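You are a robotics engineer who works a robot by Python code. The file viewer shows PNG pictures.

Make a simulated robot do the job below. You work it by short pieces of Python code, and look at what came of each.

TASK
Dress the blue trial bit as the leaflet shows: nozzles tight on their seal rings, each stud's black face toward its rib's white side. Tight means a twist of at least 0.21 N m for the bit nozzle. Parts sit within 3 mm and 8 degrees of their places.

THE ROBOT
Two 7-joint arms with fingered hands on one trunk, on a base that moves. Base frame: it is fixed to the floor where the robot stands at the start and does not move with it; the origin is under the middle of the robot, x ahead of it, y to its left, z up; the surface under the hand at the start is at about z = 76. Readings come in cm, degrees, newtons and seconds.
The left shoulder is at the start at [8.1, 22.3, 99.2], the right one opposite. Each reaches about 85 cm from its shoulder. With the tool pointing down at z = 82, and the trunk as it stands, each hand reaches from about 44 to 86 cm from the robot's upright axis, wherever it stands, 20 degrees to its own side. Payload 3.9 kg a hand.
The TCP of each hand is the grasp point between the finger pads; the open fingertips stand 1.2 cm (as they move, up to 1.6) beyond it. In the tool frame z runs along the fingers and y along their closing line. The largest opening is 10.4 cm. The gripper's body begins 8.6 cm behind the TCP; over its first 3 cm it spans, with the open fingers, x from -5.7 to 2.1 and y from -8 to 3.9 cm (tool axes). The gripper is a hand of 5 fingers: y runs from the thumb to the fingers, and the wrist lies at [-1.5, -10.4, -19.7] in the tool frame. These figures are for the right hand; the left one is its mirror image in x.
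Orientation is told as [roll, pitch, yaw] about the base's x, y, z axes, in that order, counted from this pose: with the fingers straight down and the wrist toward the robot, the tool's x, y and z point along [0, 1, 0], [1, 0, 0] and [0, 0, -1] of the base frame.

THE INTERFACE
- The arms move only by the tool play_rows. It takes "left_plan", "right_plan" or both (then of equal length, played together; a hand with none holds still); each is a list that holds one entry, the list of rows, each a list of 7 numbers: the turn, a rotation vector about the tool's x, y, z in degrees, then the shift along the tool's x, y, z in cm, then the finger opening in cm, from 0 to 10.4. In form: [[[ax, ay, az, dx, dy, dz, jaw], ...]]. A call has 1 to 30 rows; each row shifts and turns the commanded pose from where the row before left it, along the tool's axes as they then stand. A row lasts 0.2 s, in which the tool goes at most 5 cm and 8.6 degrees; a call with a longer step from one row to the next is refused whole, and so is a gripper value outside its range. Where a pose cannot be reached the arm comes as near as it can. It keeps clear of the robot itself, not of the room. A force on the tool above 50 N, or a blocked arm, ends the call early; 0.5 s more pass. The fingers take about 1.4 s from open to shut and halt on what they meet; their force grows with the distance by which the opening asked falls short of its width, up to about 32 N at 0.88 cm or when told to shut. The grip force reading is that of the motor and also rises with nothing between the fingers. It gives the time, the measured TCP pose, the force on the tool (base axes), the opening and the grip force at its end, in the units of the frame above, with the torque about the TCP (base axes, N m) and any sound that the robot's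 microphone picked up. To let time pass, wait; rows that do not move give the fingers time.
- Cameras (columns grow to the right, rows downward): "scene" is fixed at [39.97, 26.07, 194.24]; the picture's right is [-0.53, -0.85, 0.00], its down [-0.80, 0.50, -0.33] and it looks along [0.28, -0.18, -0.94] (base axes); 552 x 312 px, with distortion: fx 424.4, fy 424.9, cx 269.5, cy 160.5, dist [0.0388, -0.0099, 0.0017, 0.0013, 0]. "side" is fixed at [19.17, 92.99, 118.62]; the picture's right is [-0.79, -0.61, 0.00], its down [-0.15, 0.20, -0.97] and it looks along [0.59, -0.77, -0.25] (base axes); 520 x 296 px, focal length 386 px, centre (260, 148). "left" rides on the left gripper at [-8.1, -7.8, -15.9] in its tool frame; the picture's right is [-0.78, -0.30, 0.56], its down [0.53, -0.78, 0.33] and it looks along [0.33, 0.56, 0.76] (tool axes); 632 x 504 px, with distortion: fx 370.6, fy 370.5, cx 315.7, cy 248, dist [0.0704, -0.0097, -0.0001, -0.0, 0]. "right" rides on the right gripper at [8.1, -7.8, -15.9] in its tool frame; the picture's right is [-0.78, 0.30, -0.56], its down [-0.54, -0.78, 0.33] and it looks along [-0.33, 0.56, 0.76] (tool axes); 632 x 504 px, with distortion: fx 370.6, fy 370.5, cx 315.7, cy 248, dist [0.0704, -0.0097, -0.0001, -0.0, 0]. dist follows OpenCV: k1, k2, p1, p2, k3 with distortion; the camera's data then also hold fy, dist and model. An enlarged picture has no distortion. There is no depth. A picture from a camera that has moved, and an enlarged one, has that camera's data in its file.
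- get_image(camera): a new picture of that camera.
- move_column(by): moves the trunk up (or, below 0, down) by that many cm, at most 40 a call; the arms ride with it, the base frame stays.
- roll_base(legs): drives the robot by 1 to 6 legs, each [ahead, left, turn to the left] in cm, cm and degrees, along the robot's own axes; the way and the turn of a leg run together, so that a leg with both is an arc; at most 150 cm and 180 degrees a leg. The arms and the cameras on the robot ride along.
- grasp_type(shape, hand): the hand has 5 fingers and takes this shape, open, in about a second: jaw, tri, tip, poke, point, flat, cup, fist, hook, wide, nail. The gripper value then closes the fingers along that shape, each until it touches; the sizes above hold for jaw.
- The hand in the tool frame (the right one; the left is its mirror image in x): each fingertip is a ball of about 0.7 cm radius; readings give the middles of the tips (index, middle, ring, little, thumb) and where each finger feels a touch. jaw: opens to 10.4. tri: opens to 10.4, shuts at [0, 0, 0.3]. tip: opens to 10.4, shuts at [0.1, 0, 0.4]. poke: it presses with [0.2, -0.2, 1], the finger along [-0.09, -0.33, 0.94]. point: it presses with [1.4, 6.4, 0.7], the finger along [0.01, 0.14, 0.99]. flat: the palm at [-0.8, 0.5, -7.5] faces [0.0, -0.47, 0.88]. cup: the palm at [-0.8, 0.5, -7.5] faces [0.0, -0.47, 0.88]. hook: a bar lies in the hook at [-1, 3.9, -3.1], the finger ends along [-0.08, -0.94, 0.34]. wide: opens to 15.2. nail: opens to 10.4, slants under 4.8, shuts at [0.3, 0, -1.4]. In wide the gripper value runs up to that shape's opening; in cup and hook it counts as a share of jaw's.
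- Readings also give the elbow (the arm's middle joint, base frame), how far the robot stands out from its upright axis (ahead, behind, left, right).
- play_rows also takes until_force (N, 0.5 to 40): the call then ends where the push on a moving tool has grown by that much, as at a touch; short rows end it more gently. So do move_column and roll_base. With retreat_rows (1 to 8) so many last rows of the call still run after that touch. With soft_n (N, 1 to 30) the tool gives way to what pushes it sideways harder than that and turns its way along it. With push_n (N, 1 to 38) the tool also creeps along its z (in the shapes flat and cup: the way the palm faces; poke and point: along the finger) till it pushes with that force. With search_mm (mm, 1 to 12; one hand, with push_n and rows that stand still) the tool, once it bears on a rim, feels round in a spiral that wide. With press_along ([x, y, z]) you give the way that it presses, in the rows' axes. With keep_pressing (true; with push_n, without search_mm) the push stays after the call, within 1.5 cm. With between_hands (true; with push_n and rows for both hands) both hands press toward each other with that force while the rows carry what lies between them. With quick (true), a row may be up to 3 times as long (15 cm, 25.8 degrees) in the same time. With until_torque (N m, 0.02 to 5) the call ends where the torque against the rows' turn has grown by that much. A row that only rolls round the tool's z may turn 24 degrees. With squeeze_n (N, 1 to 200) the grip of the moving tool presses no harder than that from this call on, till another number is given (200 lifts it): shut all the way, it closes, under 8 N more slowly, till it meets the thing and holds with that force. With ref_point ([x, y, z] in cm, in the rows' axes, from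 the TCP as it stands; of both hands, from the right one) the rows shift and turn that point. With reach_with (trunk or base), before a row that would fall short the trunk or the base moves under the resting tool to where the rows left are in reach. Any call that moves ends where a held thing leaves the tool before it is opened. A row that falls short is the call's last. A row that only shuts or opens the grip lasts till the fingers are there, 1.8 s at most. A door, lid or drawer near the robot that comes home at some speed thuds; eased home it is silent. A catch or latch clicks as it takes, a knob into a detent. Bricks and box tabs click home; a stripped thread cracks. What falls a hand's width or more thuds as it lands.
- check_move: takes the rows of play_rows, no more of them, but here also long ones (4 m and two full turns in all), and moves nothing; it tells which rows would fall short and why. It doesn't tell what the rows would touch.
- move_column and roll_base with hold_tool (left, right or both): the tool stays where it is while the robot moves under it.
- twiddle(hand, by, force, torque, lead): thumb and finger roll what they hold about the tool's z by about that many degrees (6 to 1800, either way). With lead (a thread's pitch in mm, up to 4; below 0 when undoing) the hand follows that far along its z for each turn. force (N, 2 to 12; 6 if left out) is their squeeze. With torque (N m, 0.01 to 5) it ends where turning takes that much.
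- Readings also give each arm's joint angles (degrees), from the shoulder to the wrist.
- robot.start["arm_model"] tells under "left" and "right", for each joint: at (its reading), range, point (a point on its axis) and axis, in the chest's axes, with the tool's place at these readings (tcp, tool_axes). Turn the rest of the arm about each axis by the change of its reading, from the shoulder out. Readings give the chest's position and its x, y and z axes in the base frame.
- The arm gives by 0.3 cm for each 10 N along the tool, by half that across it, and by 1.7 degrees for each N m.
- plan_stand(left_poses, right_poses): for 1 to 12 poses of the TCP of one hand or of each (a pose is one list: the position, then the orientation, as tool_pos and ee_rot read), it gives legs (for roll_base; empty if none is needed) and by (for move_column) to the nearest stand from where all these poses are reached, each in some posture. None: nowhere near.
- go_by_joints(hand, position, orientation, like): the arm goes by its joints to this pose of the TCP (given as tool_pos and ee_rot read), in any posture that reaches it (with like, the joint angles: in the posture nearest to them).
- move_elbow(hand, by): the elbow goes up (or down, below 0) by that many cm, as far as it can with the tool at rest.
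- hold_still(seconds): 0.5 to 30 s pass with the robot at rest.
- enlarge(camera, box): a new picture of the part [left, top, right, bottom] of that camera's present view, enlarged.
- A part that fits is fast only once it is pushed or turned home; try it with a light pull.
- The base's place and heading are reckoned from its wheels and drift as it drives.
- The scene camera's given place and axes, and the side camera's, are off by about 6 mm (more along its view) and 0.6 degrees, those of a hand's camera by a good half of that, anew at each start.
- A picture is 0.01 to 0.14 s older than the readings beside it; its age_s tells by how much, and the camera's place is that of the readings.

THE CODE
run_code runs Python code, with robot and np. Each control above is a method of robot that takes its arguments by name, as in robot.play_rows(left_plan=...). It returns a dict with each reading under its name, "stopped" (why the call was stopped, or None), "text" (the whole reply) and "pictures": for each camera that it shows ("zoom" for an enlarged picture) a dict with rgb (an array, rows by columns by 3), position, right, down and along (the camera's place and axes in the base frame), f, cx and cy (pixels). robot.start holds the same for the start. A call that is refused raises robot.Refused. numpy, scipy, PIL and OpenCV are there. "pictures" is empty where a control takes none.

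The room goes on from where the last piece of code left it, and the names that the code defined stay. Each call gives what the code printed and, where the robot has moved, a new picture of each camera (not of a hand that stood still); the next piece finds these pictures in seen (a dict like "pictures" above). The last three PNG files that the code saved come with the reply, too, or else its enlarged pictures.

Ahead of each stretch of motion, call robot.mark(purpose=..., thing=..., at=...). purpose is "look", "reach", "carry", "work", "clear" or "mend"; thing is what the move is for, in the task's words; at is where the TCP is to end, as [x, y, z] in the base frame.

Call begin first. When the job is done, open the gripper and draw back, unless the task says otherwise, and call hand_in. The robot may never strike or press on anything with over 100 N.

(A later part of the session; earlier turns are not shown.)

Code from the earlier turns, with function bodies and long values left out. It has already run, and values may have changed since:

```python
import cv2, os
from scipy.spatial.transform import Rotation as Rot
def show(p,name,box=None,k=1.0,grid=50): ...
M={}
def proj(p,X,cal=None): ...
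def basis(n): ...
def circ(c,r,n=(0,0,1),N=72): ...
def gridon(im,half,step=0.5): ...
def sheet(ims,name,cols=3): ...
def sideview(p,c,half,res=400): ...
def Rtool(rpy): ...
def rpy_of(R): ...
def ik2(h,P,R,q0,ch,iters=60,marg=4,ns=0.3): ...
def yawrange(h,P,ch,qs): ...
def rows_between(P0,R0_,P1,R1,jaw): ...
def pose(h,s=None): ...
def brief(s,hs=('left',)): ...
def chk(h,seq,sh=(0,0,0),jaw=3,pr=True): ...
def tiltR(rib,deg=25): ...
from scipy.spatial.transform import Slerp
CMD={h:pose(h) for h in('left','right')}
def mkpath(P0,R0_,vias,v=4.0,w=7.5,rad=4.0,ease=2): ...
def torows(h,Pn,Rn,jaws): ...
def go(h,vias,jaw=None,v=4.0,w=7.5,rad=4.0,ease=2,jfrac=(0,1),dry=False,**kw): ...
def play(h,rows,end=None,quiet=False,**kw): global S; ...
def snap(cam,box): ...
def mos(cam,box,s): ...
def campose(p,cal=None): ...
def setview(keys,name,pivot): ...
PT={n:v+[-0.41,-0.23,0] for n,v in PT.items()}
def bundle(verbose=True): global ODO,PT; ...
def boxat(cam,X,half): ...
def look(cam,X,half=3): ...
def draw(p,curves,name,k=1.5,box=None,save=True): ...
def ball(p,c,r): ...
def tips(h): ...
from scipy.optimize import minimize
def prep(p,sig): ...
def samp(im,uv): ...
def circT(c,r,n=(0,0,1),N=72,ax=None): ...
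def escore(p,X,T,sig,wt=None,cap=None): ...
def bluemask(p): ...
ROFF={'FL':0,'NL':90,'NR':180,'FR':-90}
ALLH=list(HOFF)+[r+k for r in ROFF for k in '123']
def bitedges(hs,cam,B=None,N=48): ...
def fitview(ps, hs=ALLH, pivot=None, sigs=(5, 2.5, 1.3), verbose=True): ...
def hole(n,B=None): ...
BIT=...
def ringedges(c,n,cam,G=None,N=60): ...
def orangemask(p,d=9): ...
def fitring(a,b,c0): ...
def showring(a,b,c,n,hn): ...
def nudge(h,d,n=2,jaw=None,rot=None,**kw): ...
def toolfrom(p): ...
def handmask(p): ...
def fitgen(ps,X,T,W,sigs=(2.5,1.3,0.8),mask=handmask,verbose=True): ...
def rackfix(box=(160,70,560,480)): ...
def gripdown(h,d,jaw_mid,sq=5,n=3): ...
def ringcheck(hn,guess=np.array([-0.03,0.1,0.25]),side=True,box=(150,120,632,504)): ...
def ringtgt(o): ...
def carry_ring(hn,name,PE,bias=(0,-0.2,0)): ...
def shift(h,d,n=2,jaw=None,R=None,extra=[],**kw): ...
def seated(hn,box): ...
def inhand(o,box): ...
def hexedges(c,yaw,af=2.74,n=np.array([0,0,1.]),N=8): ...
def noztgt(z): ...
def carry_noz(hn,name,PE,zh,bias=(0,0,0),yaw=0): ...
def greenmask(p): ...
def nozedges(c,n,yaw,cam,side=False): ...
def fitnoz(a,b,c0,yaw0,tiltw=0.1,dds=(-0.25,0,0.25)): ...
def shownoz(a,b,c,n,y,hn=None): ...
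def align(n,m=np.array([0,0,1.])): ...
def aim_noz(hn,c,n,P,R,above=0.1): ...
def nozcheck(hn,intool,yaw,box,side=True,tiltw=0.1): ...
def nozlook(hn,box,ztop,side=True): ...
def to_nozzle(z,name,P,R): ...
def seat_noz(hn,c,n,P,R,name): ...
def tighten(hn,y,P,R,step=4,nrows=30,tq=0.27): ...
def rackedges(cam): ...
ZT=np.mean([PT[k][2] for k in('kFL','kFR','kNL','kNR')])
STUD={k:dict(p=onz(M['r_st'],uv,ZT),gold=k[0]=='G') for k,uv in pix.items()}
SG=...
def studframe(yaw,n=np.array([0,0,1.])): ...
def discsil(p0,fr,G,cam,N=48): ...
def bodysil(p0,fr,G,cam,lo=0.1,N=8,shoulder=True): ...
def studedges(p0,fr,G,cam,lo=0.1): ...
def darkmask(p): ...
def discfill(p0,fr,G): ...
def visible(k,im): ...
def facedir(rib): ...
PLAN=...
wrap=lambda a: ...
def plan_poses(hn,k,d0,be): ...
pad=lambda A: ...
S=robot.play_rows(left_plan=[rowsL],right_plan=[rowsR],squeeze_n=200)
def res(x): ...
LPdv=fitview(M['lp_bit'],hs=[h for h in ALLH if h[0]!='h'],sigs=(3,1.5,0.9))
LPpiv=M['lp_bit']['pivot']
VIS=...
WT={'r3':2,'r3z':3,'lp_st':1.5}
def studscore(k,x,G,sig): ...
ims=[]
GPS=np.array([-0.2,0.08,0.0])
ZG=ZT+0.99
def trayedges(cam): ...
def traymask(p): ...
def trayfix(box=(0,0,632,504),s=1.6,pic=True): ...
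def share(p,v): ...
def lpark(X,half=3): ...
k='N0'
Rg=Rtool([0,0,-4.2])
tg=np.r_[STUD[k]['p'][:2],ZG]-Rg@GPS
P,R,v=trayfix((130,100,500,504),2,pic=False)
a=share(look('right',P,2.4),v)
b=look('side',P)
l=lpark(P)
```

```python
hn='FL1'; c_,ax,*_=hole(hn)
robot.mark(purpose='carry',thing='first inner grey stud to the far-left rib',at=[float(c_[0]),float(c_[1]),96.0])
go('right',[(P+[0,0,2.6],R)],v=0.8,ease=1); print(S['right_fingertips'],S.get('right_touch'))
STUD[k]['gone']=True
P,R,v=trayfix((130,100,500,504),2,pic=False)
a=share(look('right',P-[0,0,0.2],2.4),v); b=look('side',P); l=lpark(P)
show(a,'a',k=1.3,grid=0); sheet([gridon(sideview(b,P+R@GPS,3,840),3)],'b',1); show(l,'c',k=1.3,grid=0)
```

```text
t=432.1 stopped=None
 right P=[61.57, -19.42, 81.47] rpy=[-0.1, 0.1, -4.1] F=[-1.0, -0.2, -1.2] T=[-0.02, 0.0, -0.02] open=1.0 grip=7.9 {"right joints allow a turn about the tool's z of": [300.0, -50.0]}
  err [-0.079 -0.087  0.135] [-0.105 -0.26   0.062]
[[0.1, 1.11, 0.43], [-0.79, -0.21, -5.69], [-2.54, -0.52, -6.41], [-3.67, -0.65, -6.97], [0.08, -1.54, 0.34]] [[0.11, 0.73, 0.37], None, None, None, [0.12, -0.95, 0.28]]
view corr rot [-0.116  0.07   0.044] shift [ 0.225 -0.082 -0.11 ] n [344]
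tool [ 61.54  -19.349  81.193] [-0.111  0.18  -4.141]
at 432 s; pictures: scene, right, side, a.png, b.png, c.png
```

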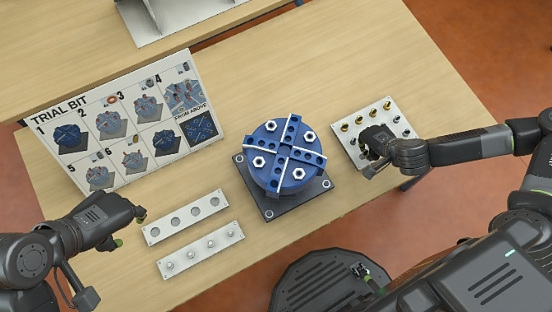

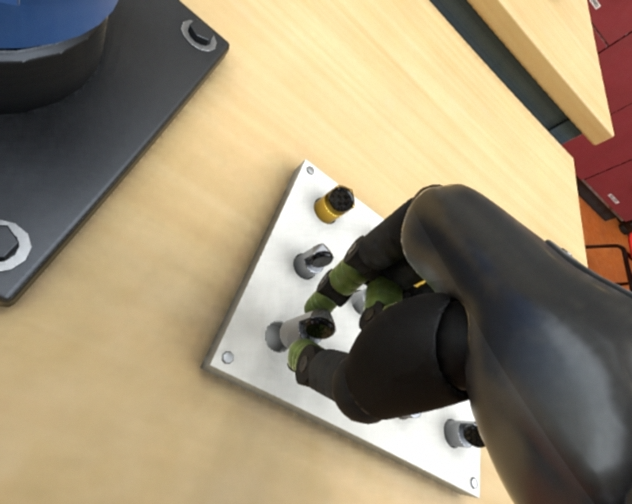

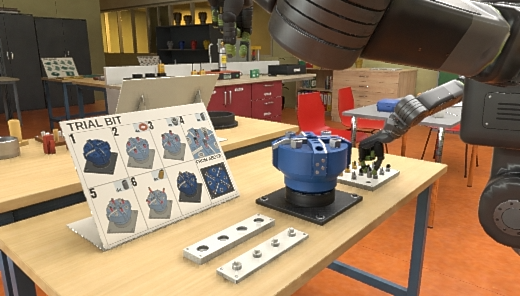

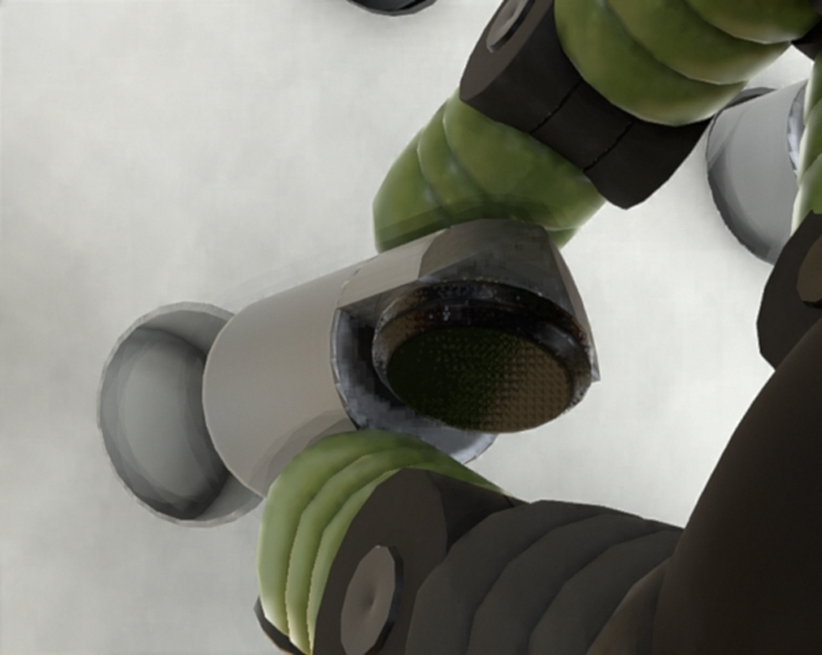

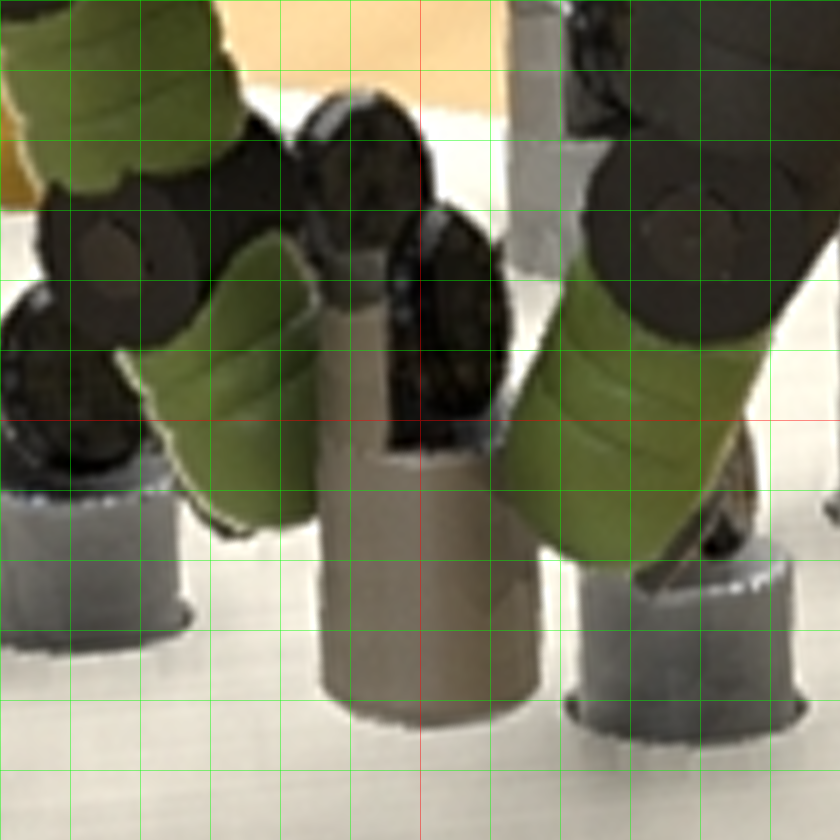

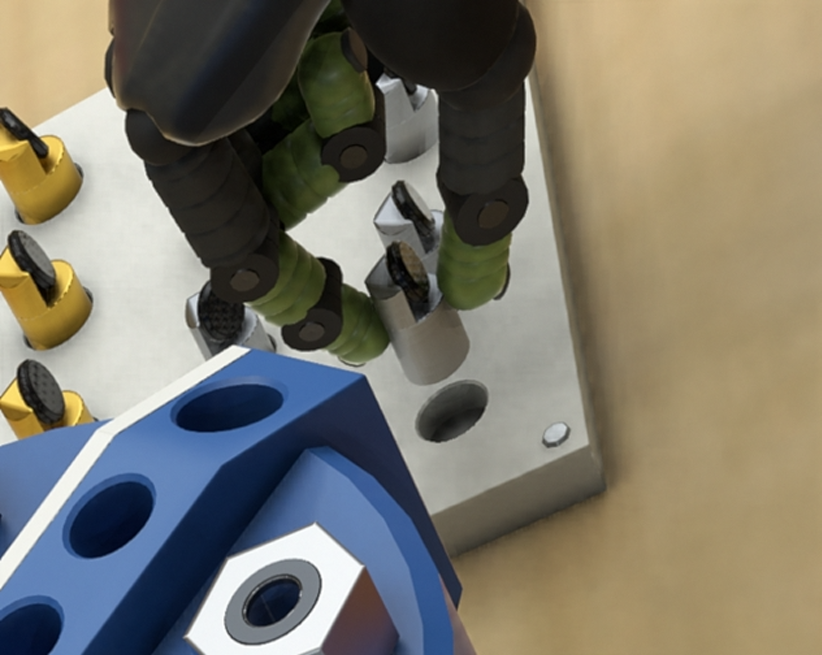

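```python
SG[False]['lo']=-0.8; SG[True]['lo']=-0.8
def heldedges(p0,fr,G,cam,depth=0.0):
    # depth: how much of the body's lower end is hidden in a hole
    f,l,n=fr; v=cam-p0; v/=np.linalg.norm(v); u=np.cross(n,v); u/=np.linalg.norm(u); E=[]
    X,T,W=discsil(p0,fr,G,cam); E.append((X,T,W))
    lo=G['lo']+depth+0.12
    for s_ in(-1,1):
        top=G['hs']-0.08 if (s_*u)@f>-0.1 else G['hs']+0.6
        zs=np.arange(lo,top,0.07)
        if len(zs): E.append((p0+s_*u*G['rb']+np.outer(zs,n),np.tile(n,(len(zs),1)),np.ones(len(zs))))
    X,T,rad=circT(p0+n*G['hs'],G['rb']-0.02,n,60); E.append((X,T,((rad@f>0.15)&(rad@v>-0.1))*0.7))
    if depth<=0:
        X,T,rad=circT(p0+n*(G['lo']+0.04),G['rb'],n,60); E.append((X,T,(rad@v>0.1)*1.0))
    return [np.concatenate(e) for e in zip(*E)]
def fitstud(views,p0,n0,yaw0,gold,depth=0.0,verbose=True,tiltw=0.3,starts=(-0.2,0,0.2),fix=False):
    # views: list of (picture, weight); p0: point of the axis at tray-top level
    G=SG[gold]; a=views[0][0]; v=p0-campose(a)[1]; v/=np.linalg.norm(v); e1,e2,_=basis(n0); best=None
    def un(x):
        n=n0+0.04*(x[3]*e1+x[4]*e2); n/=np.linalg.norm(n); return p0+x[:3]*0.1+(n0-n)*1.0,n,yaw0+x[5]*4
    for dd in starts:
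        x=np.r_[v*dd*10,0,0,0]
        for sg in(0.06,0.025,0.011):
            p,n,y=un(x); Wk=[]; sigs=[]
            for pic,w in views:
                cam=campose(pic)[1]; X,T,W=heldedges(p,studframe(y,n),G,cam,depth); 
                sigs.append(round(max(0.8,sg*pic['f']/np.linalg.norm(cam-p)),1))
            def f(x):
                p,n,y=un(x); s=0; fr=studframe(y,n)
                for (pic,w),sig,E in zip(views,sigs,Es):
                    X=p+E[0]@np.array(fr); T=E[1]@np.array(fr); s+=w*escore(pic,X,T,sig,E[2])
                return -s+0.1*(x**2).sum()+tiltw*(x[3:5]**2).sum()
            for rep in range(2):
                p,n,y=un(x); fr=np.array(studframe(y,n)); Es=[]
                for pic,w in views:
                    X,T,W=heldedges(p,tuple(fr),G,campose(pic)[1],depth); W=W*samp(greenmask(pic),proj(pic,X)); m=W>0.05
                    Es.append(((X[m]-p)@fr.T,T[m]@fr.T,W[m]))
                r=minimize(f,x,method='BFGS',options=dict(eps=0.02,maxiter=30)); x=r.x
        p,n,y=un(x)
        if verbose: print('  ',p,n,round(y,1),round(r.fun,1))
        if best is None or r.fun<best[0]: best=(r.fun,p,n,y)
    return best[1:]
def showstud(views,p,n,y,gold,depth=0.0,hn=None,name='a',half=2.3):
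    ims=[]
    for pic,w in views:
        cam=campose(pic)[1]; X,T,W=heldedges(p,studframe(y,n),SG[gold],cam,depth); cur=[(X[W>0][::2],(255,0,0))]
        if hn: cur.append((circ(hole(hn)[0],hole(hn)[2],hole(hn)[1],36),(255,255,0)))
        u=proj(pic,p+n*0.7); h=half*pic['f']/np.linalg.norm(cam-p); ims.append(draw(pic,cur,'x',280/h,box=[u[0]-h,u[1]-h,u[0]+h,u[1]+h],save=False))
    sheet(ims,name,3)
Z=np.array([0,0,1.])
views=[(a,1),(b,1),(l,1)]
p,n,y=fitstud(views,P+R@np.array([-0.13,-0.05,1.1]),Z,175,False); showstud(views,p,n,y,False,name='b')
print('in tool',R.T@(p-P),R.T@n,y)
def place_pose(hn,p,n,y,P,R,gold,above):
    # tool pose that puts the held stud's lower end `above` the hole's mouth, on its axis, facing the white side
    c_,ax,*_=hole(hn); F0_=np.array(studframe(y,n)).T; fd=np.radians(facedir(hn[:2])); f=np.array([np.cos(fd),np.sin(fd),0]); F1=np.array([f,np.cross(ax,f),ax]).T
    D=F1@F0_.T; return c_+ax*(above-SG[gold]['lo'])-D@(p-P),D@R
HELD=dict(p=R.T@(p-P),F=R.T@np.array(studframe(y,n)).T)
P2,R2=place_pose(hn,p,n,y,P,R,False,0.6); print(P2,rpy_of(R2))
Rm=Slerp([0,1],Rot.from_matrix([R,R2]))
go('right',[(P+[0.5,0.5,9],R),([65.5,-13,99.5],Rm(0.45).as_matrix()),(P2+[0,0,2.2],R2),(P2,R2)],v=3.8,rad=3); print(S['right_fingertips'],S.get('right_touch'))
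```

```text
[ 61.386 -19.301  80.162] [ 0.02  -0.022  1.   ] 177.1 -1431.9
   [ 61.467 -19.414  80.123] [-0.015  0.017  1.   ] 175.6 -1435.2
   [ 61.457 -19.405  80.136] [-0.011  0.016  1.   ] 176.2 -1432.6
in tool [-0.068 -0.065  1.07 ] [ 0.014 -0.019 -1.   ] 175.62730939513168
[72.529  4.801 97.468] [  0.794   1.079 -48.117]
t=436.3 stopped=None
 right P=[72.42, 5.06, 97.62] rpy=[0.9, 1.0, -48.1] F=[-0.2, -0.2, -0.8] T=[-0.01, 0.01, 0.01] open=0.81 grip=8.5 {"right joints allow a turn about the tool's z of": [250.0, -110.0]}
  err [-0.109  0.259  0.152] [ 0.012 -0.132  0.015]
[[0.16, 1.1, 0.53], [-0.81, -0.17, -5.93], [-2.51, -0.37, -6.52], [-3.68, -0.62, -7.09], [-0.05, -1.44, 0.24]] [[0.12, 0.71, 0.4], None, None, None, [0.13, -0.84, 0.38]]
at 436 s; pictures: scene, right, side, b.png
```

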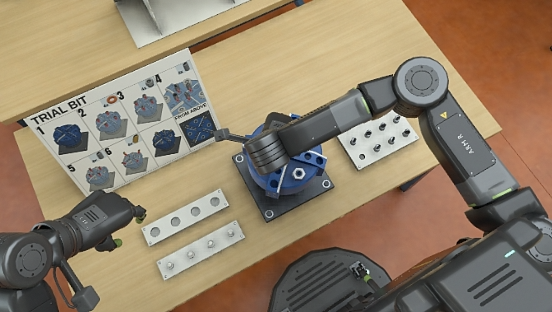

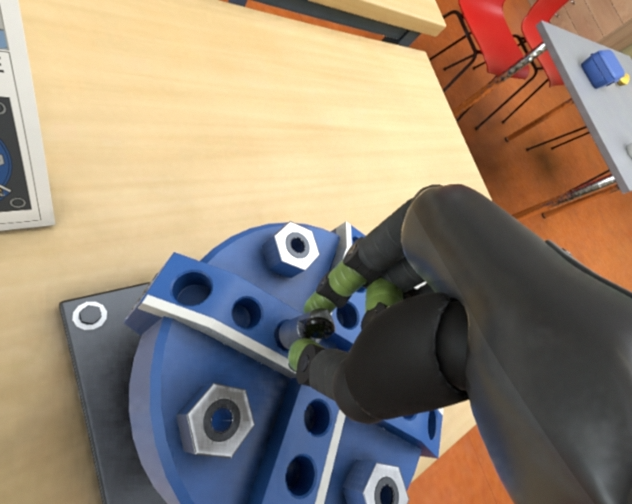

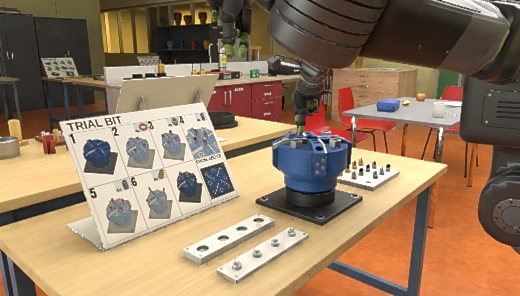

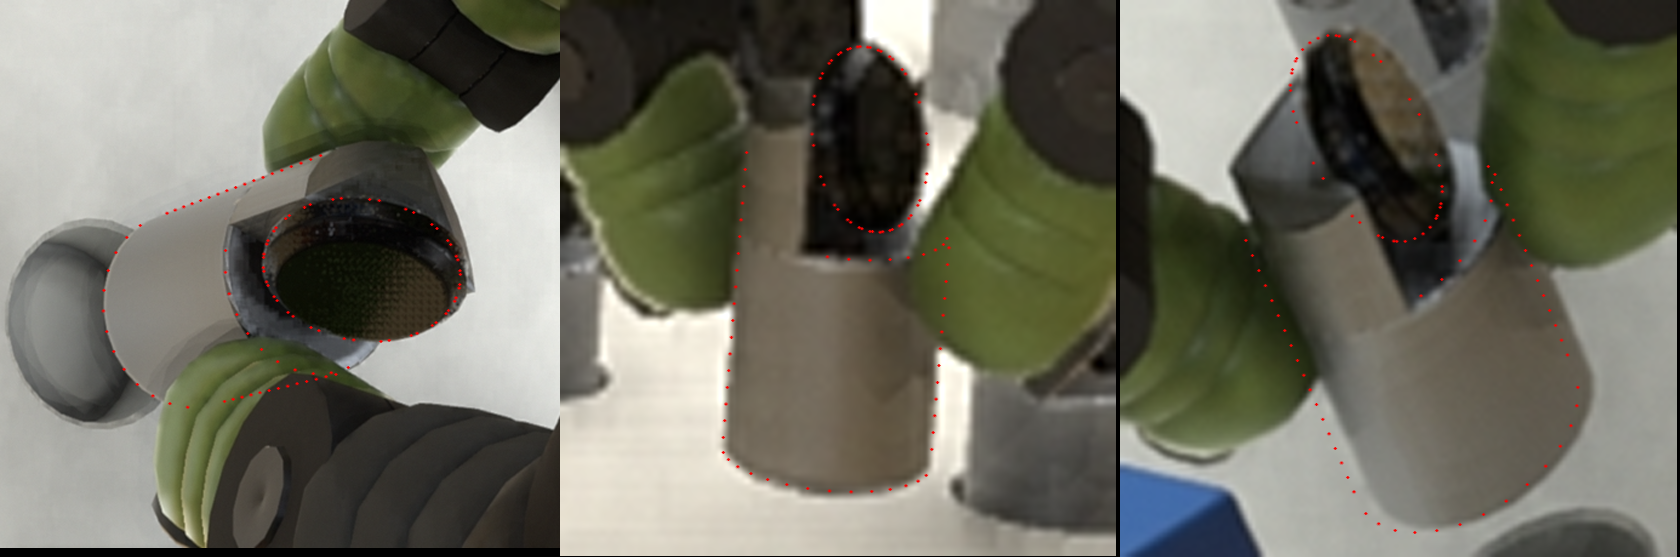

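```python
NOZY={'hF':23.7,'hR':22.0,'hN':21.8,'hL':23.0}; FILLED={}
def bitall(cam):
    X,T,W=bitedges([h for h in ALLH if h[0]!='h' and h not in FILLED],cam); B=[np.ones(len(W))]; E=[(X,T,W)]
    for hn,yy in NOZY.items():
        c=np.r_[hole(hn)[0][:2],95.46]
        X,T,_=circT(c,0.865,N=48); E.append((X,T,np.ones(48))); B.append(np.zeros(48))
        X,T,_=hexedges(c-[0,0,0.03],yy,2.76,N=8); E.append((X,T,np.ones(48)*0.6)); B.append(np.zeros(48))
    for r in ROFF:   # white stripe, inner edge on the flat part
        a=np.radians(BIT['ang']+ROFF[r]); u=np.array([np.cos(a),np.sin(a),0]); w=np.cross(Z,u)
        X=np.r_[BIT['c'],STR['z']]+w*STR['w']+np.outer(np.linspace(2.0,7.0,30),u); E.append((X,np.tile(u,(30,1)),np.ones(30)*STR['on'])); B.append(np.zeros(30))
    return [np.concatenate(e) for e in zip(*E)]+[np.concatenate(B)]
STR=dict(w=1.15,z=95.03,on=1.0)
p_=M['l4']
def sscore(w,z):
    s=0
    for k_ in('l4','r_bit','l_bit','lp_bit'):
        for r in ROFF:
            a_=np.radians(BIT['ang']+ROFF[r]); u=np.array([np.cos(a_),np.sin(a_),0]); X=np.r_[BIT['c'],z]+np.cross(Z,u)*w+np.outer(np.linspace(2.0,7.0,30),u)
            s+=escore(M[k_],X,np.tile(u,(30,1)),1.0)
    return s
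_,STR['w'],STR['z']=max((sscore(w,z),w,z) for w in np.arange(1.05,1.3,0.01) for z in np.arange(94.98,95.08,0.01)); print(STR)
def bitfix(cam,box,s,pic=None):
    v=mos(cam,box,s); X,T,W,B=bitall(campose(v)[1]); v['pivot']=np.array(v['S'][cam+'_tool_pos'],float)
    im=v['rgb'].astype(int); near=((im[...,2]>im[...,0]*1.25+6)&(im[...,2]>im[...,1]))|((im.min(2)>120)&(im.max(2)-im.min(2)<40))
    v['_nm']=cv2.dilate(near.astype(np.uint8),np.ones((13,13),np.uint8)).astype(np.float32)*greenmask(v)
    uv=proj(v,X); W=W*np.where(B>0,samp(bluemask(v),uv),1)
    fitgen(v,X,T,W,mask=lambda p:p['_nm'],sigs=(3,1.5,0.9))
    if pic: draw(v,[(X[W*samp(v['_nm'],proj(v,X))>0.3],(255,0,0))],pic,1)
    return v
def studcheck(hn,gold,depth=0.0,use=('side','left'),rbox=(60,150,520,504),pic=None,starts=(-0.15,0,0.15)):
    v=bitfix('right',rbox,2,pic); P,R=toolfrom(v); CMD['right']=(P,R)
    p0=P+R@HELD['p']; Fw=R@HELD['F']; n0=Fw[:,2]; f0=align(n0)@Fw[:,0]; y0=np.degrees(np.arctan2(f0[1],f0[0]))
    views=[(share(look('right',p0+n0*0.7,2.4),v),1)]
    if 'side' in use: views.append((look('side',p0+n0*0.7),1))
    if 'left' in use:
        vl=bitfix('left',[305,45,445,175],4.5); views.append((share(look('left',p0+n0*0.7),vl),1))
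    p,n,y=fitstud(views,p0,n0,y0,gold,depth,starts=starts); showstud(views,p,n,y,gold,depth,hn)
    c_,ax,*_=hole(hn); tip=p+n*SG[gold]['lo']-c_; f=studframe(y,n)[0]; fd=np.radians(facedir(hn[:2])); ft=np.array([np.cos(fd),np.sin(fd),0])
    yerr=np.degrees(np.arctan2(np.cross(ft,f)@ax,ft@f))
    print('tool',P,rpy_of(R),'| tip lateral',tip-ax*(tip@ax),'height',round(tip@ax,2),'tilt',np.degrees(np.cross(ax,n)),'yaw err',round(yerr,1),'| in tool',R.T@(p-P),R.T@n)
    return p,n,y,P,R
p,n,y,P,R=studcheck('FL1',False,pic='c')
```

```text
{'w': np.float64(1.1400000000000001), 'z': np.float64(95.01000000000002), 'on': 1.0}
view corr rot [-0.001  0.11   0.005] shift [ 0.17  -0.015 -0.048] n [825]
view corr rot [-0.032 -0.038 -0.021] shift [-0.003  0.051 -0.03 ] n [1097]
   [72.462  4.985 96.426] [ 0.003 -0.027  1.   ] 130.1 -1166.1
   [72.462  4.986 96.431] [ 0.003 -0.026  1.   ] 130.5 -1167.1
   [72.461  4.983 96.425] [ 0.005 -0.029  1.   ] 128.9 -1169.1
tool [72.557  4.962 97.566] [  0.986   1.016 -48.264] | tip lateral [0.025 0.178 0.   ] height 0.63 tilt [ 1.666  0.275 -0.   ] yaw err -2.7 | in tool [-0.077 -0.059  1.141] [ 0.001  0.007 -1.   ]
at 436 s; pictures: c.png, a.png
```

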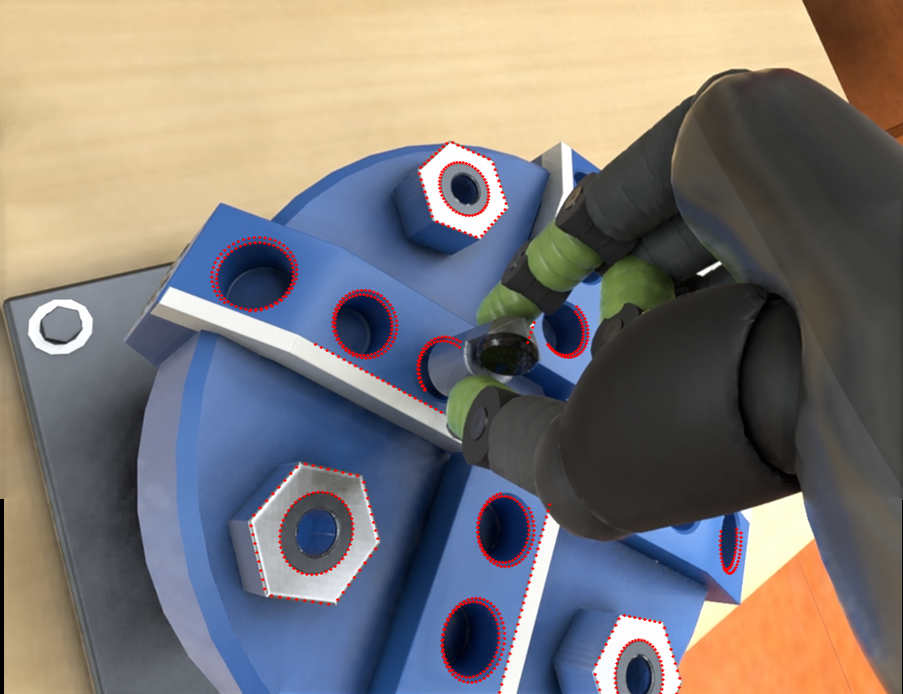

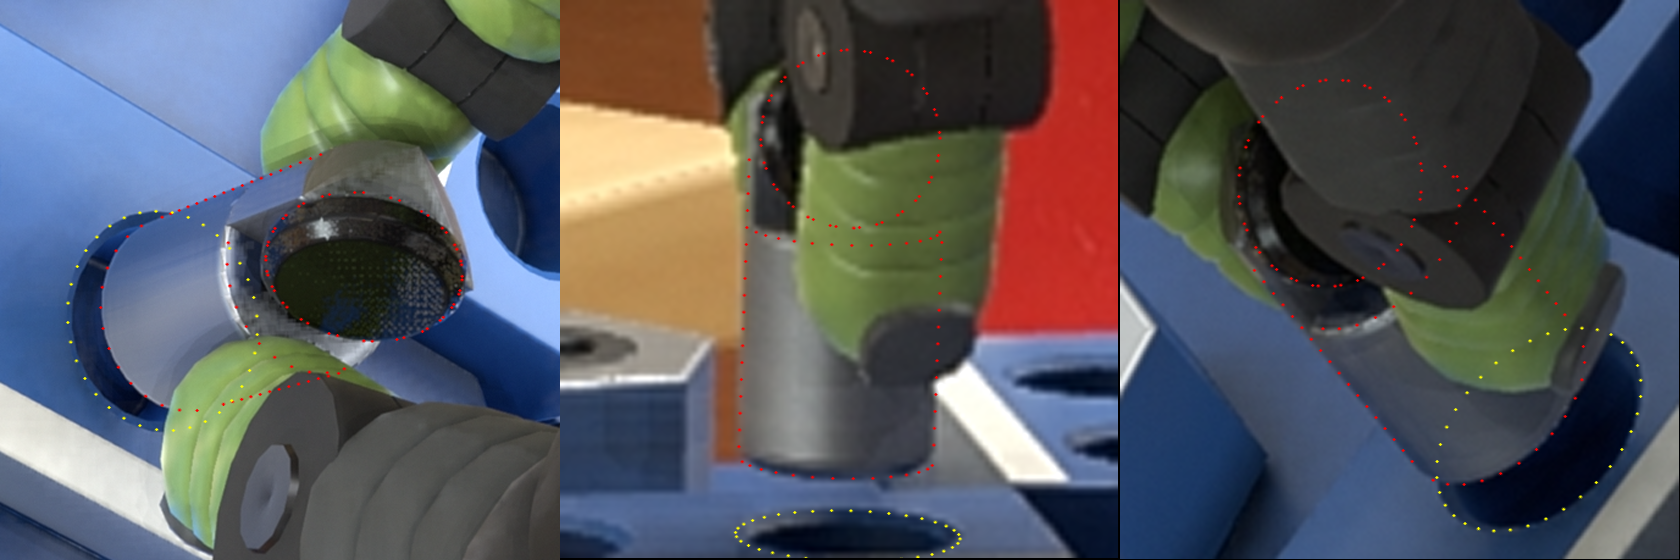

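```python
n_=R@np.array([0,0.002,-1.]); y_=130.4
HELD=dict(p=R.T@(p-P),F=R.T@np.array(studframe(y_,n_)).T)
P2,R2=place_pose('FL1',p,n_,y_,P,R,False,0.05)
go('right',[(P2+[0,0,0.25],R2),(P2,R2)],v=0.5,w=1.5,rad=0.2,ease=0,until_force=4)
p,n,y,P,R=studcheck('FL1',False,starts=(0,))
```

```text
t=437.1 stopped=None
 right P=[72.47, 4.94, 97.01] rpy=[-0.3, 0.0, -47.1] F=[0.5, 1.0, -0.2] T=[0.03, -0.01, -0.02] open=0.74 grip=8.6 {"right joints allow a turn about the tool's z of": [250.0, -100.0]}
  err [-0.057  0.101  0.02 ] [-0.12   0.298 -0.07 ]
view corr rot [-0.015  0.028 -0.283] shift [ 0.127 -0.007  0.036] n [824]
view corr rot [-0.032 -0.016 -0.008] shift [-0.004  0.033 -0.038] n [1082]
   [72.568  4.874 95.871] [-0.     0.017  1.   ] 131.2 -1044.3
tool [72.639  4.863 97.021] [ -0.169  -0.035 -47.32 ] | tip lateral [0.136 0.032 0.   ] height 0.07 tilt [-0.995 -0.006  0.   ] yaw err -0.4 | in tool [-0.041 -0.058  1.15 ] [ 0.009 -0.012 -1.   ]
at 437 s; pictures: scene, right, side, a.png
```

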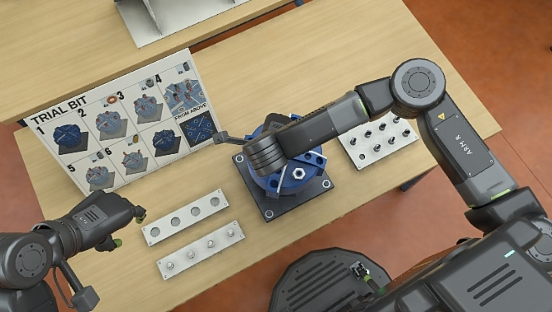

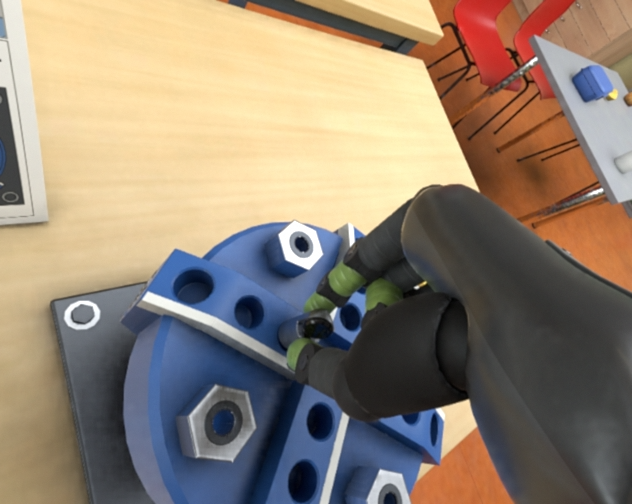

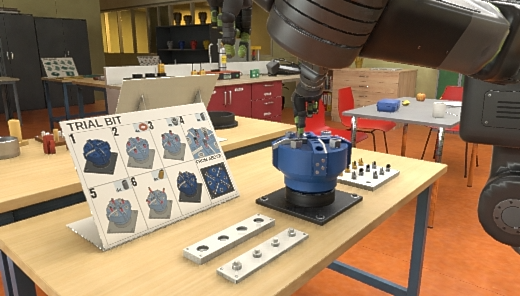

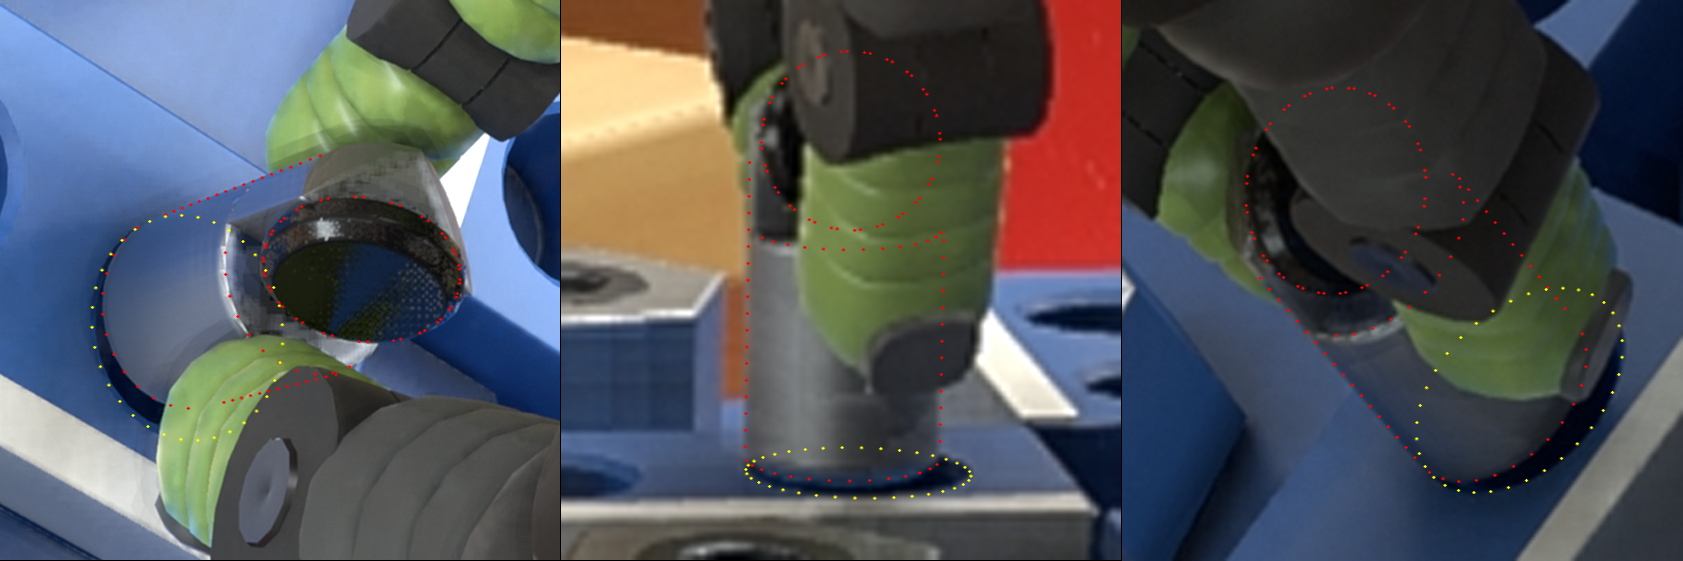

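```python
robot.mark(purpose='work',thing='first inner grey stud: push it into its hole',at=[72.5,4.83,96.0])
d=R.T@np.array([-0.12,-0.03,0])
play('right',[[0,0,0,float(d[0]),float(d[1]),0,0]]+[[0,0,0,0,0,0,0]]*8,push_n=3); print(S.get('right_touch'))
p,n,y,P,R=studcheck('FL1',False,depth=0.9,starts=(0,))
```

```text
t=439.3 stopped=None
 right P=[72.43, 4.73, 96.18] rpy=[-0.1, -0.2, -47.0] F=[0.3, 0.9, 4.3] T=[-0.04, -0.03, 0.0] open=0.75 grip=7.5 {"right joints allow a turn about the tool's z of": [250.0, -100.0]}
[[0.19, 0.85, 0.77], None, None, None, [0.21, -0.9, 0.33]]
view corr rot [0.063 0.082 0.06 ] shift [0.2   0.025 0.058] n [754]
view corr rot [-0.023 -0.028 -0.058] shift [ 0.021  0.06  -0.001] n [1073]
   [72.478  4.822 94.951] [-0.007  0.039  0.999] 130.7 -751.2
tool [72.536  4.826 96.071] [  0.04   -0.125 -47.084] | tip lateral [ 0.052 -0.038  0.   ] height -0.85 tilt [-2.216 -0.427  0.   ] yaw err -0.9 | in tool [-0.046 -0.039  1.119] [ 0.022 -0.031 -0.999]
at 439 s; pictures: scene, right, side, a.png
```

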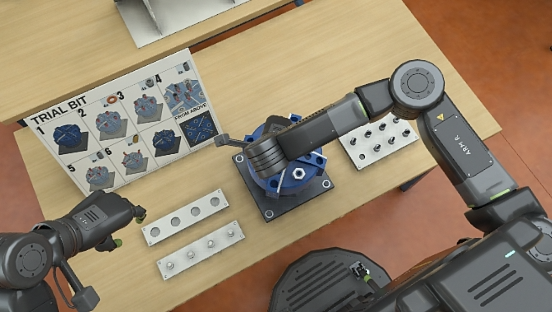

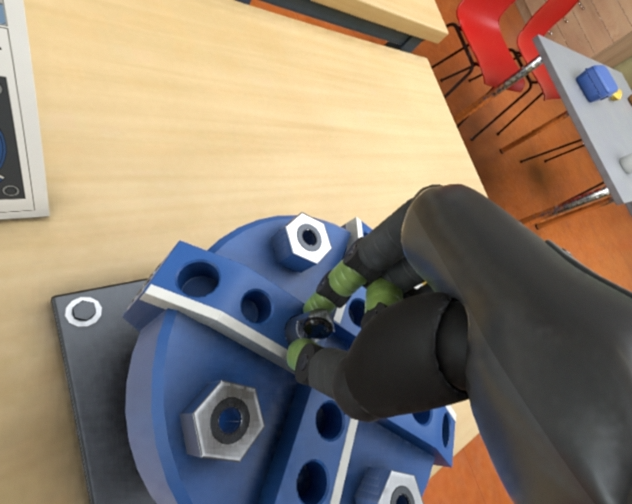

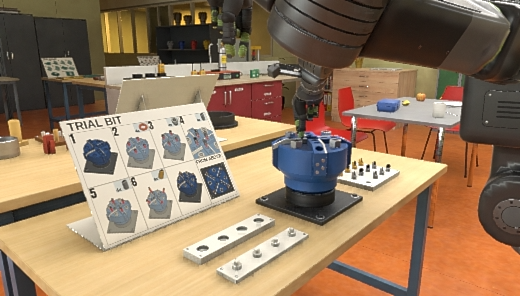

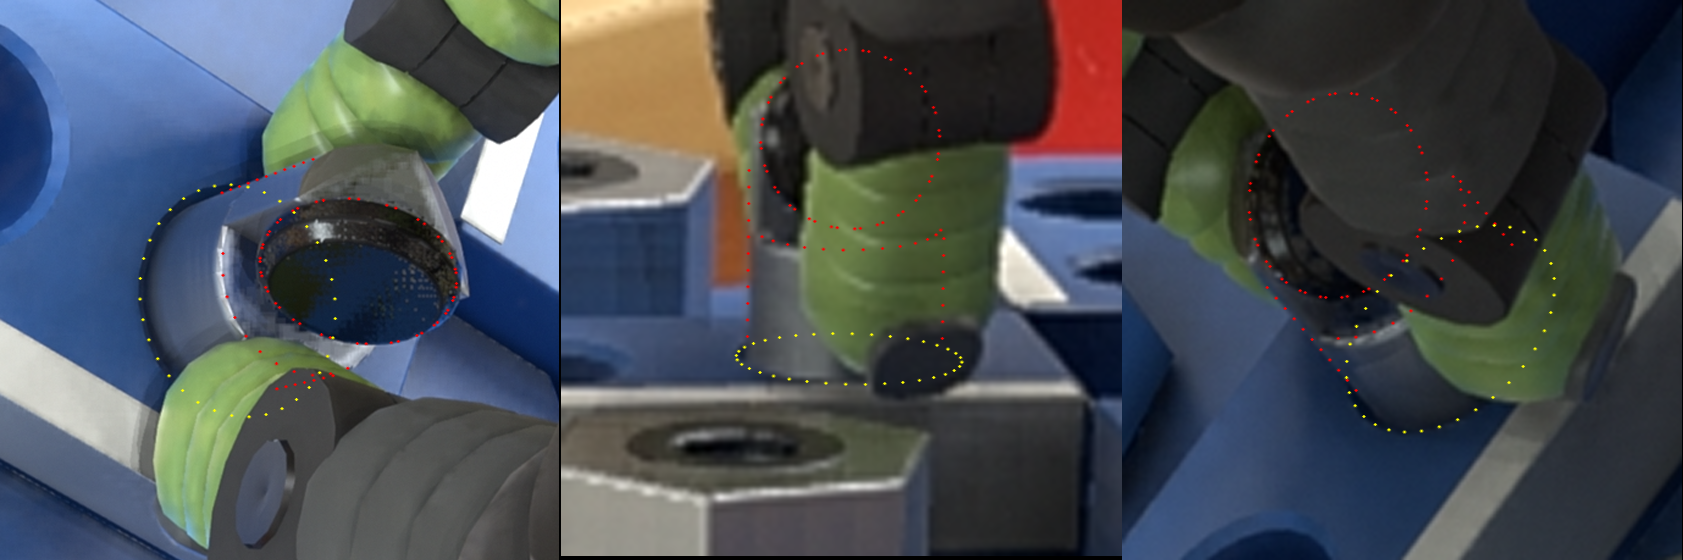

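```python
play('right',[[0,0,0,0,0,-0.12,0],[0,0,0,0,0,0,2.4]]); print(S.get('right_touch'),S['text'][-200:])
def seatcheck(hn,gold,use=('right','side','left'),rbox=(60,150,520,504),others=()):
    # stud standing in a hole: depth and facing, axis taken as the hole's
    c_,ax,*_=hole(hn); G=SG[gold]; views=[]; FILLED[hn]=FILLED.get(hn,None); X0=c_+ax*1.0
    if 'right' in use:
        v=bitfix('right',rbox,2); P,R=toolfrom(v); CMD['right']=(P,R); views.append((share(look('right',X0,2.4),v),1))
    if 'side' in use: views.append((look('side',X0),1))
    if 'left' in use:
        vl=bitfix('left',[305,45,445,175],4.5); views.append((share(look('left',X0),vl),1))
    if 'scene' in use: views.append((look('scene',X0),1))
    fd=np.radians(facedir(hn[:2])); f0=np.array([np.cos(fd),np.sin(fd),0]); y0=np.degrees(np.arctan2(*(align(ax)@f0)[1::-1]))
    def sc(dep,y,sg):
        p=c_+ax*(-dep-G['lo']); s=0
        for pic,w in views:
            cam=campose(pic)[1]; X,T,W=heldedges(p,studframe(y,ax),G,cam,dep); sig=round(max(0.8,sg*pic['f']/np.linalg.norm(cam-p)),1)
            s+=w*escore(pic,X[:96],T[:96],sig,W[:96]*samp(greenmask(pic),proj(pic,X[:96])))
        return s
    _,dep,y=max((sc(d,y,0.03),d,y) for d in np.arange(0.5,2.0,0.05) for y in y0+np.arange(-20,21,4.))
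    p,n,y=fitstud(views,c_+ax*(-dep-G['lo']),ax,y,gold,dep,starts=(0,),tiltw=5); showstud(views,p,n,y,gold,dep,hn)
    tip=p+n*G['lo']-c_; f=studframe(y,n)[0]; yerr=np.degrees(np.arctan2(np.cross(f0,f)@ax,f0@f))
    print(hn,'depth',round(-tip@ax,2),'(on axis %.2f)'%dep,'lateral',tip-ax*(tip@ax),'tilt',np.degrees(np.cross(ax,n)),'yaw err',round(yerr,1)); FILLED[hn]=(p,n,y)
    return p,n,y
p,n,y=seatcheck('FL1',False)
```

```text
t=441.0 stopped=None
 right P=[72.46, 4.66, 96.13] rpy=[-0.2, -0.1, -47.0] F=[0.2, -0.5, -0.9] T=[0.01, -0.01, 0.01] open=2.27 grip=0.0 {"right joints allow a turn about the tool's z of": [250.0, -100.0]}
None  x, y, heading: [24.34, 5.12, 0.1]
stands out: [52.3, 36.3, 59.7, 28.9]
chest position: [22.28, 5.37, 119.45]
chest axes: [[0.9996, 0.0023, -0.0282], [-0.0023, 1.0, -0.0021], [0.0282, 0.0022, 0.9996]]
view corr rot [ 0.061 -0.05  -0.063] shift [ 0.044 -0.136 -0.005] n [660]
view corr rot [-0.042 -0.044 -0.051] shift [ 0.007  0.049 -0.032] n [1047]
   [72.472  4.861 94.276] [-0.011 -0.006  1.   ] 133.9 -730.6
FL1 depth 1.52 (on axis 1.55) lateral [0.049 0.037 0.   ] tilt [ 0.349 -0.64   0.   ] yaw err 2.3
at 441 s; pictures: scene, right, side, a.png
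```

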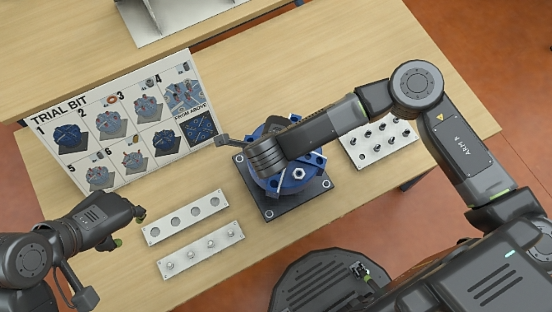

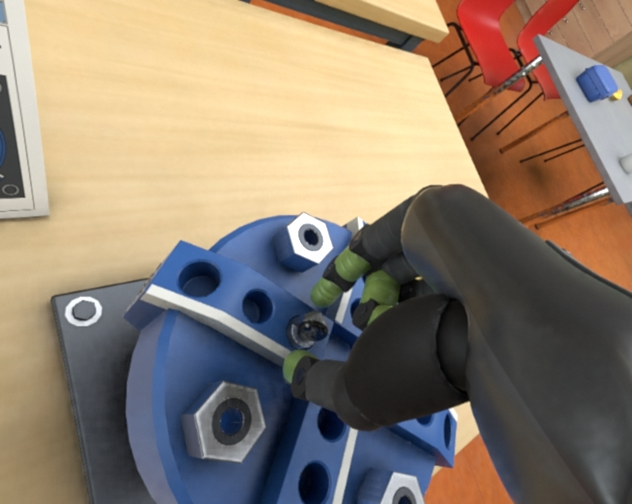

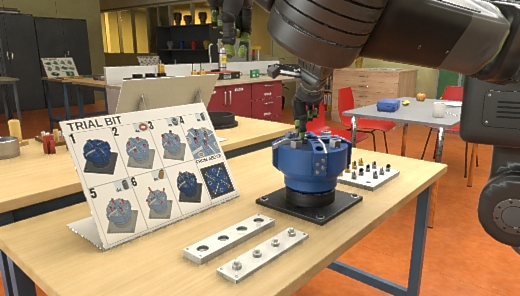

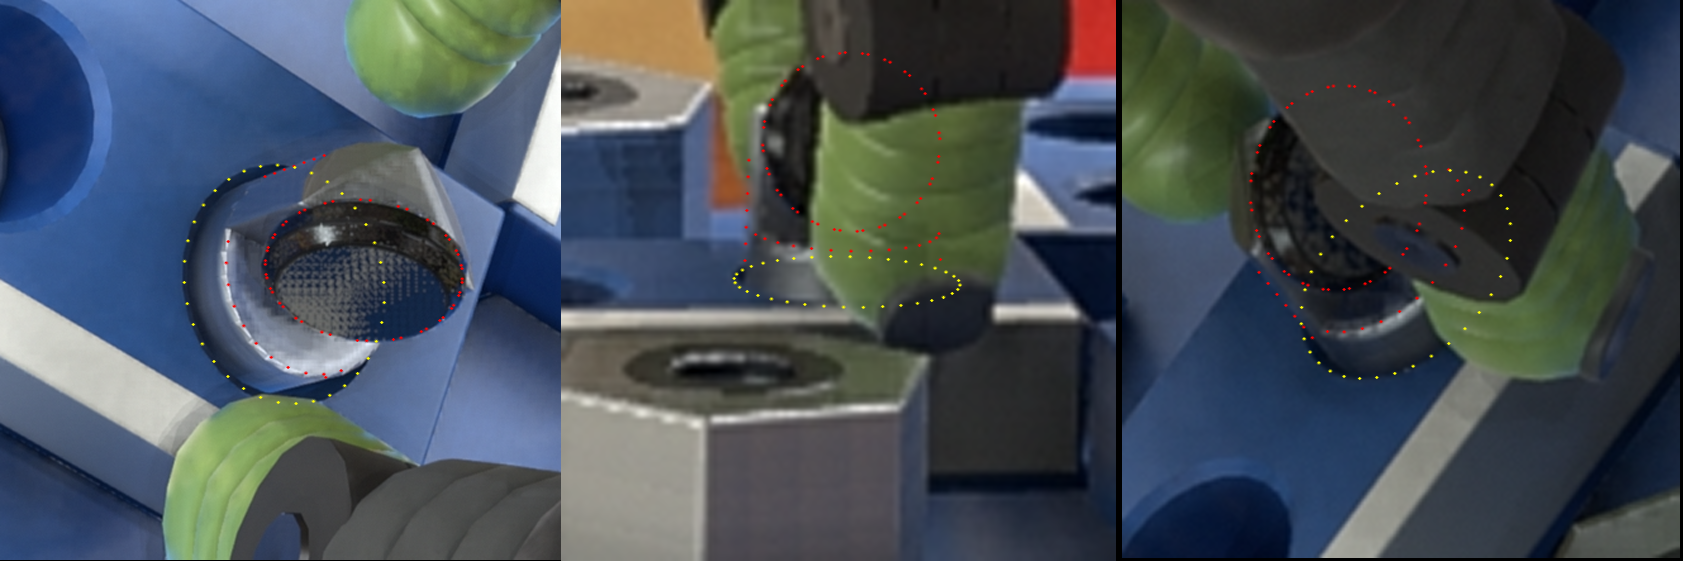

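```python
import inspect
from PIL import Image
ims=[robot.get_image(camera=c)['pictures'][c]['rgb'] for c in ('right','left')]
Image.fromarray(np.hstack(ims)).save('a.png')
z=robot.enlarge(camera='side',box=[200,100,340,200])['pictures']['zoom']['rgb']; Image.fromarray(z).save('b.png')
for hn,k,d0,be in PLAN:
    yg,yp,Rg,Rp=plan_poses(hn,k,d0,be); print(hn,k,round(yg,1),round(yp,1),hole(hn)[0],hole(hn)[1])
```

```text
FL1 N0 -5.0 -48.4 [72.432  4.829 94.999] [0. 0. 1.]
NL1 N1 -15.4 21.6 [67.895  4.949 94.999] [0. 0. 1.]
FR1 M1 -7.8 -108.4 [72.021  0.309 94.999] [0. 0. 1.]
NR1 M0 -130.2 -18.4 [67.484  0.429 94.999] [0. 0. 1.]
FL2 M2 -13.3 -38.4 [74.456  6.628 94.999] [0. 0. 1.]
NL2 M3 -18.7 26.6 [66.096  6.972 94.999] [0. 0. 1.]
FR2 N3 -13.4 -113.4 [73.82  -1.715 94.999] [0. 0. 1.]
NR2 N2 -136.9 -23.4 [65.461 -1.37  94.999] [0. 0. 1.]
FL3 G1 -4.8 -48.4 [76.776  8.691 94.249] [0.309 0.274 0.911]
NL3 G2 -5.4 31.6 [63.897  9.447 94.249] [-0.274  0.309  0.911]
FR3 G0 6.5 -108.4 [76.02  -4.189 94.249] [ 0.274 -0.309  0.911]
NR3 G3 -135.1 -23.4 [63.141 -3.433 94.249] [-0.309 -0.274  0.911]
at 441 s; pictures: a.png, b.png
```

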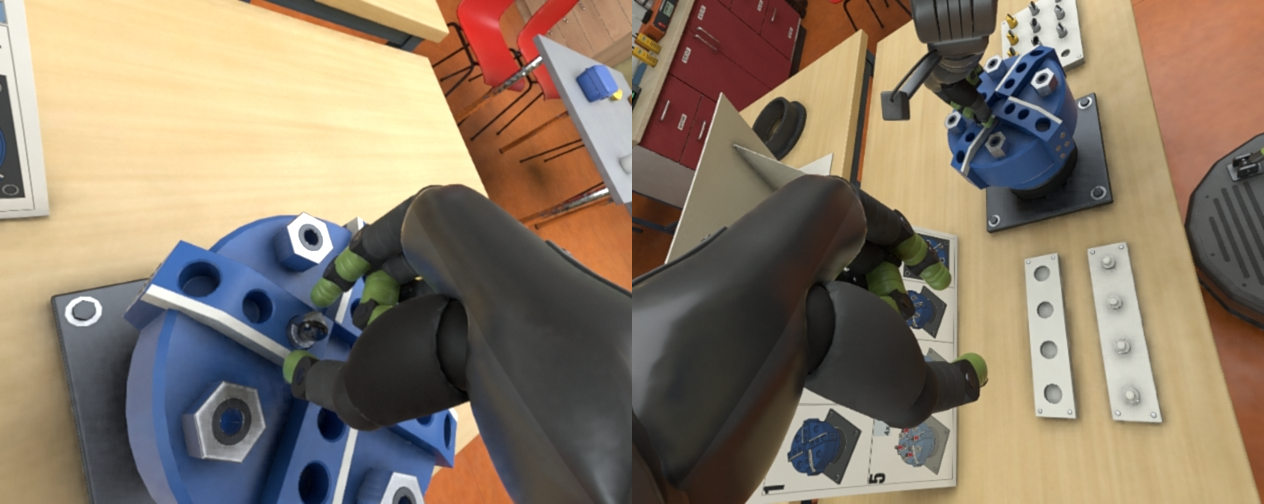

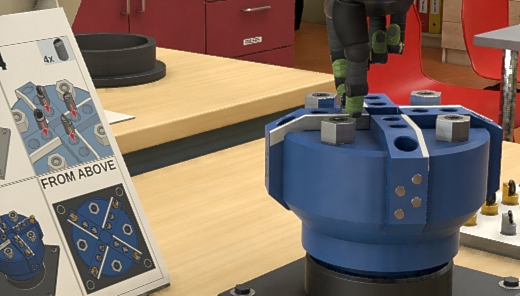

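```python
GPS=np.array([-0.1,0,0.])
def gpose(k,Rg,z=78.70): return np.r_[STUD[k]['p'][:2],z]-Rg@GPS
hn,k,d0,be=PLAN[1]; yg,yp,Rg,Rp=plan_poses(hn,k,d0,be); Pg=gpose(k,Rg); print(Pg,yg)
P,R=CMD['right']
robot.mark(purpose='reach',thing='grey stud',at=[float(x) for x in Pg])
vias=[(P+[0,0,4.6],R),((65.5,-13,100.0),-30),(Pg+[0,0,9],Rg),(Pg+[0,0,3.2],Rg)]
go('right',vias,jaw=2.8,rad=2.0,jfrac=(0.3,0.7),dry=True)
go('right',vias,jaw=2.8,rad=2.0,jfrac=(0.3,0.7),squeeze_n=200)
P,R,v=trayfix()
print(Pg-P)
```

```text
[ 61.379 -24.379  78.7  ] -15.3710511444595
14 rows; every row is in reach
t=444.8 stopped=None
 right P=[61.29, -24.46, 82.15] rpy=[0.0, 0.1, -15.6] F=[-0.1, 0.1, 0.4] T=[-0.02, 0.01, 0.01] open=2.45 grip=0.1 {"right joints allow a turn about the tool's z of": [300.0, -50.0]}
  err [-0.089 -0.081  0.25 ] [ 0.027  0.096 -0.229]
view corr rot [-0.05   0.049  0.047] shift [ 0.072 -0.084 -0.027] n [516]
tool [ 61.242 -24.513  81.946] [  0.1     0.142 -15.525]
[ 0.137  0.134 -3.246]
at 445 s; pictures: scene, right, side, c.png
```

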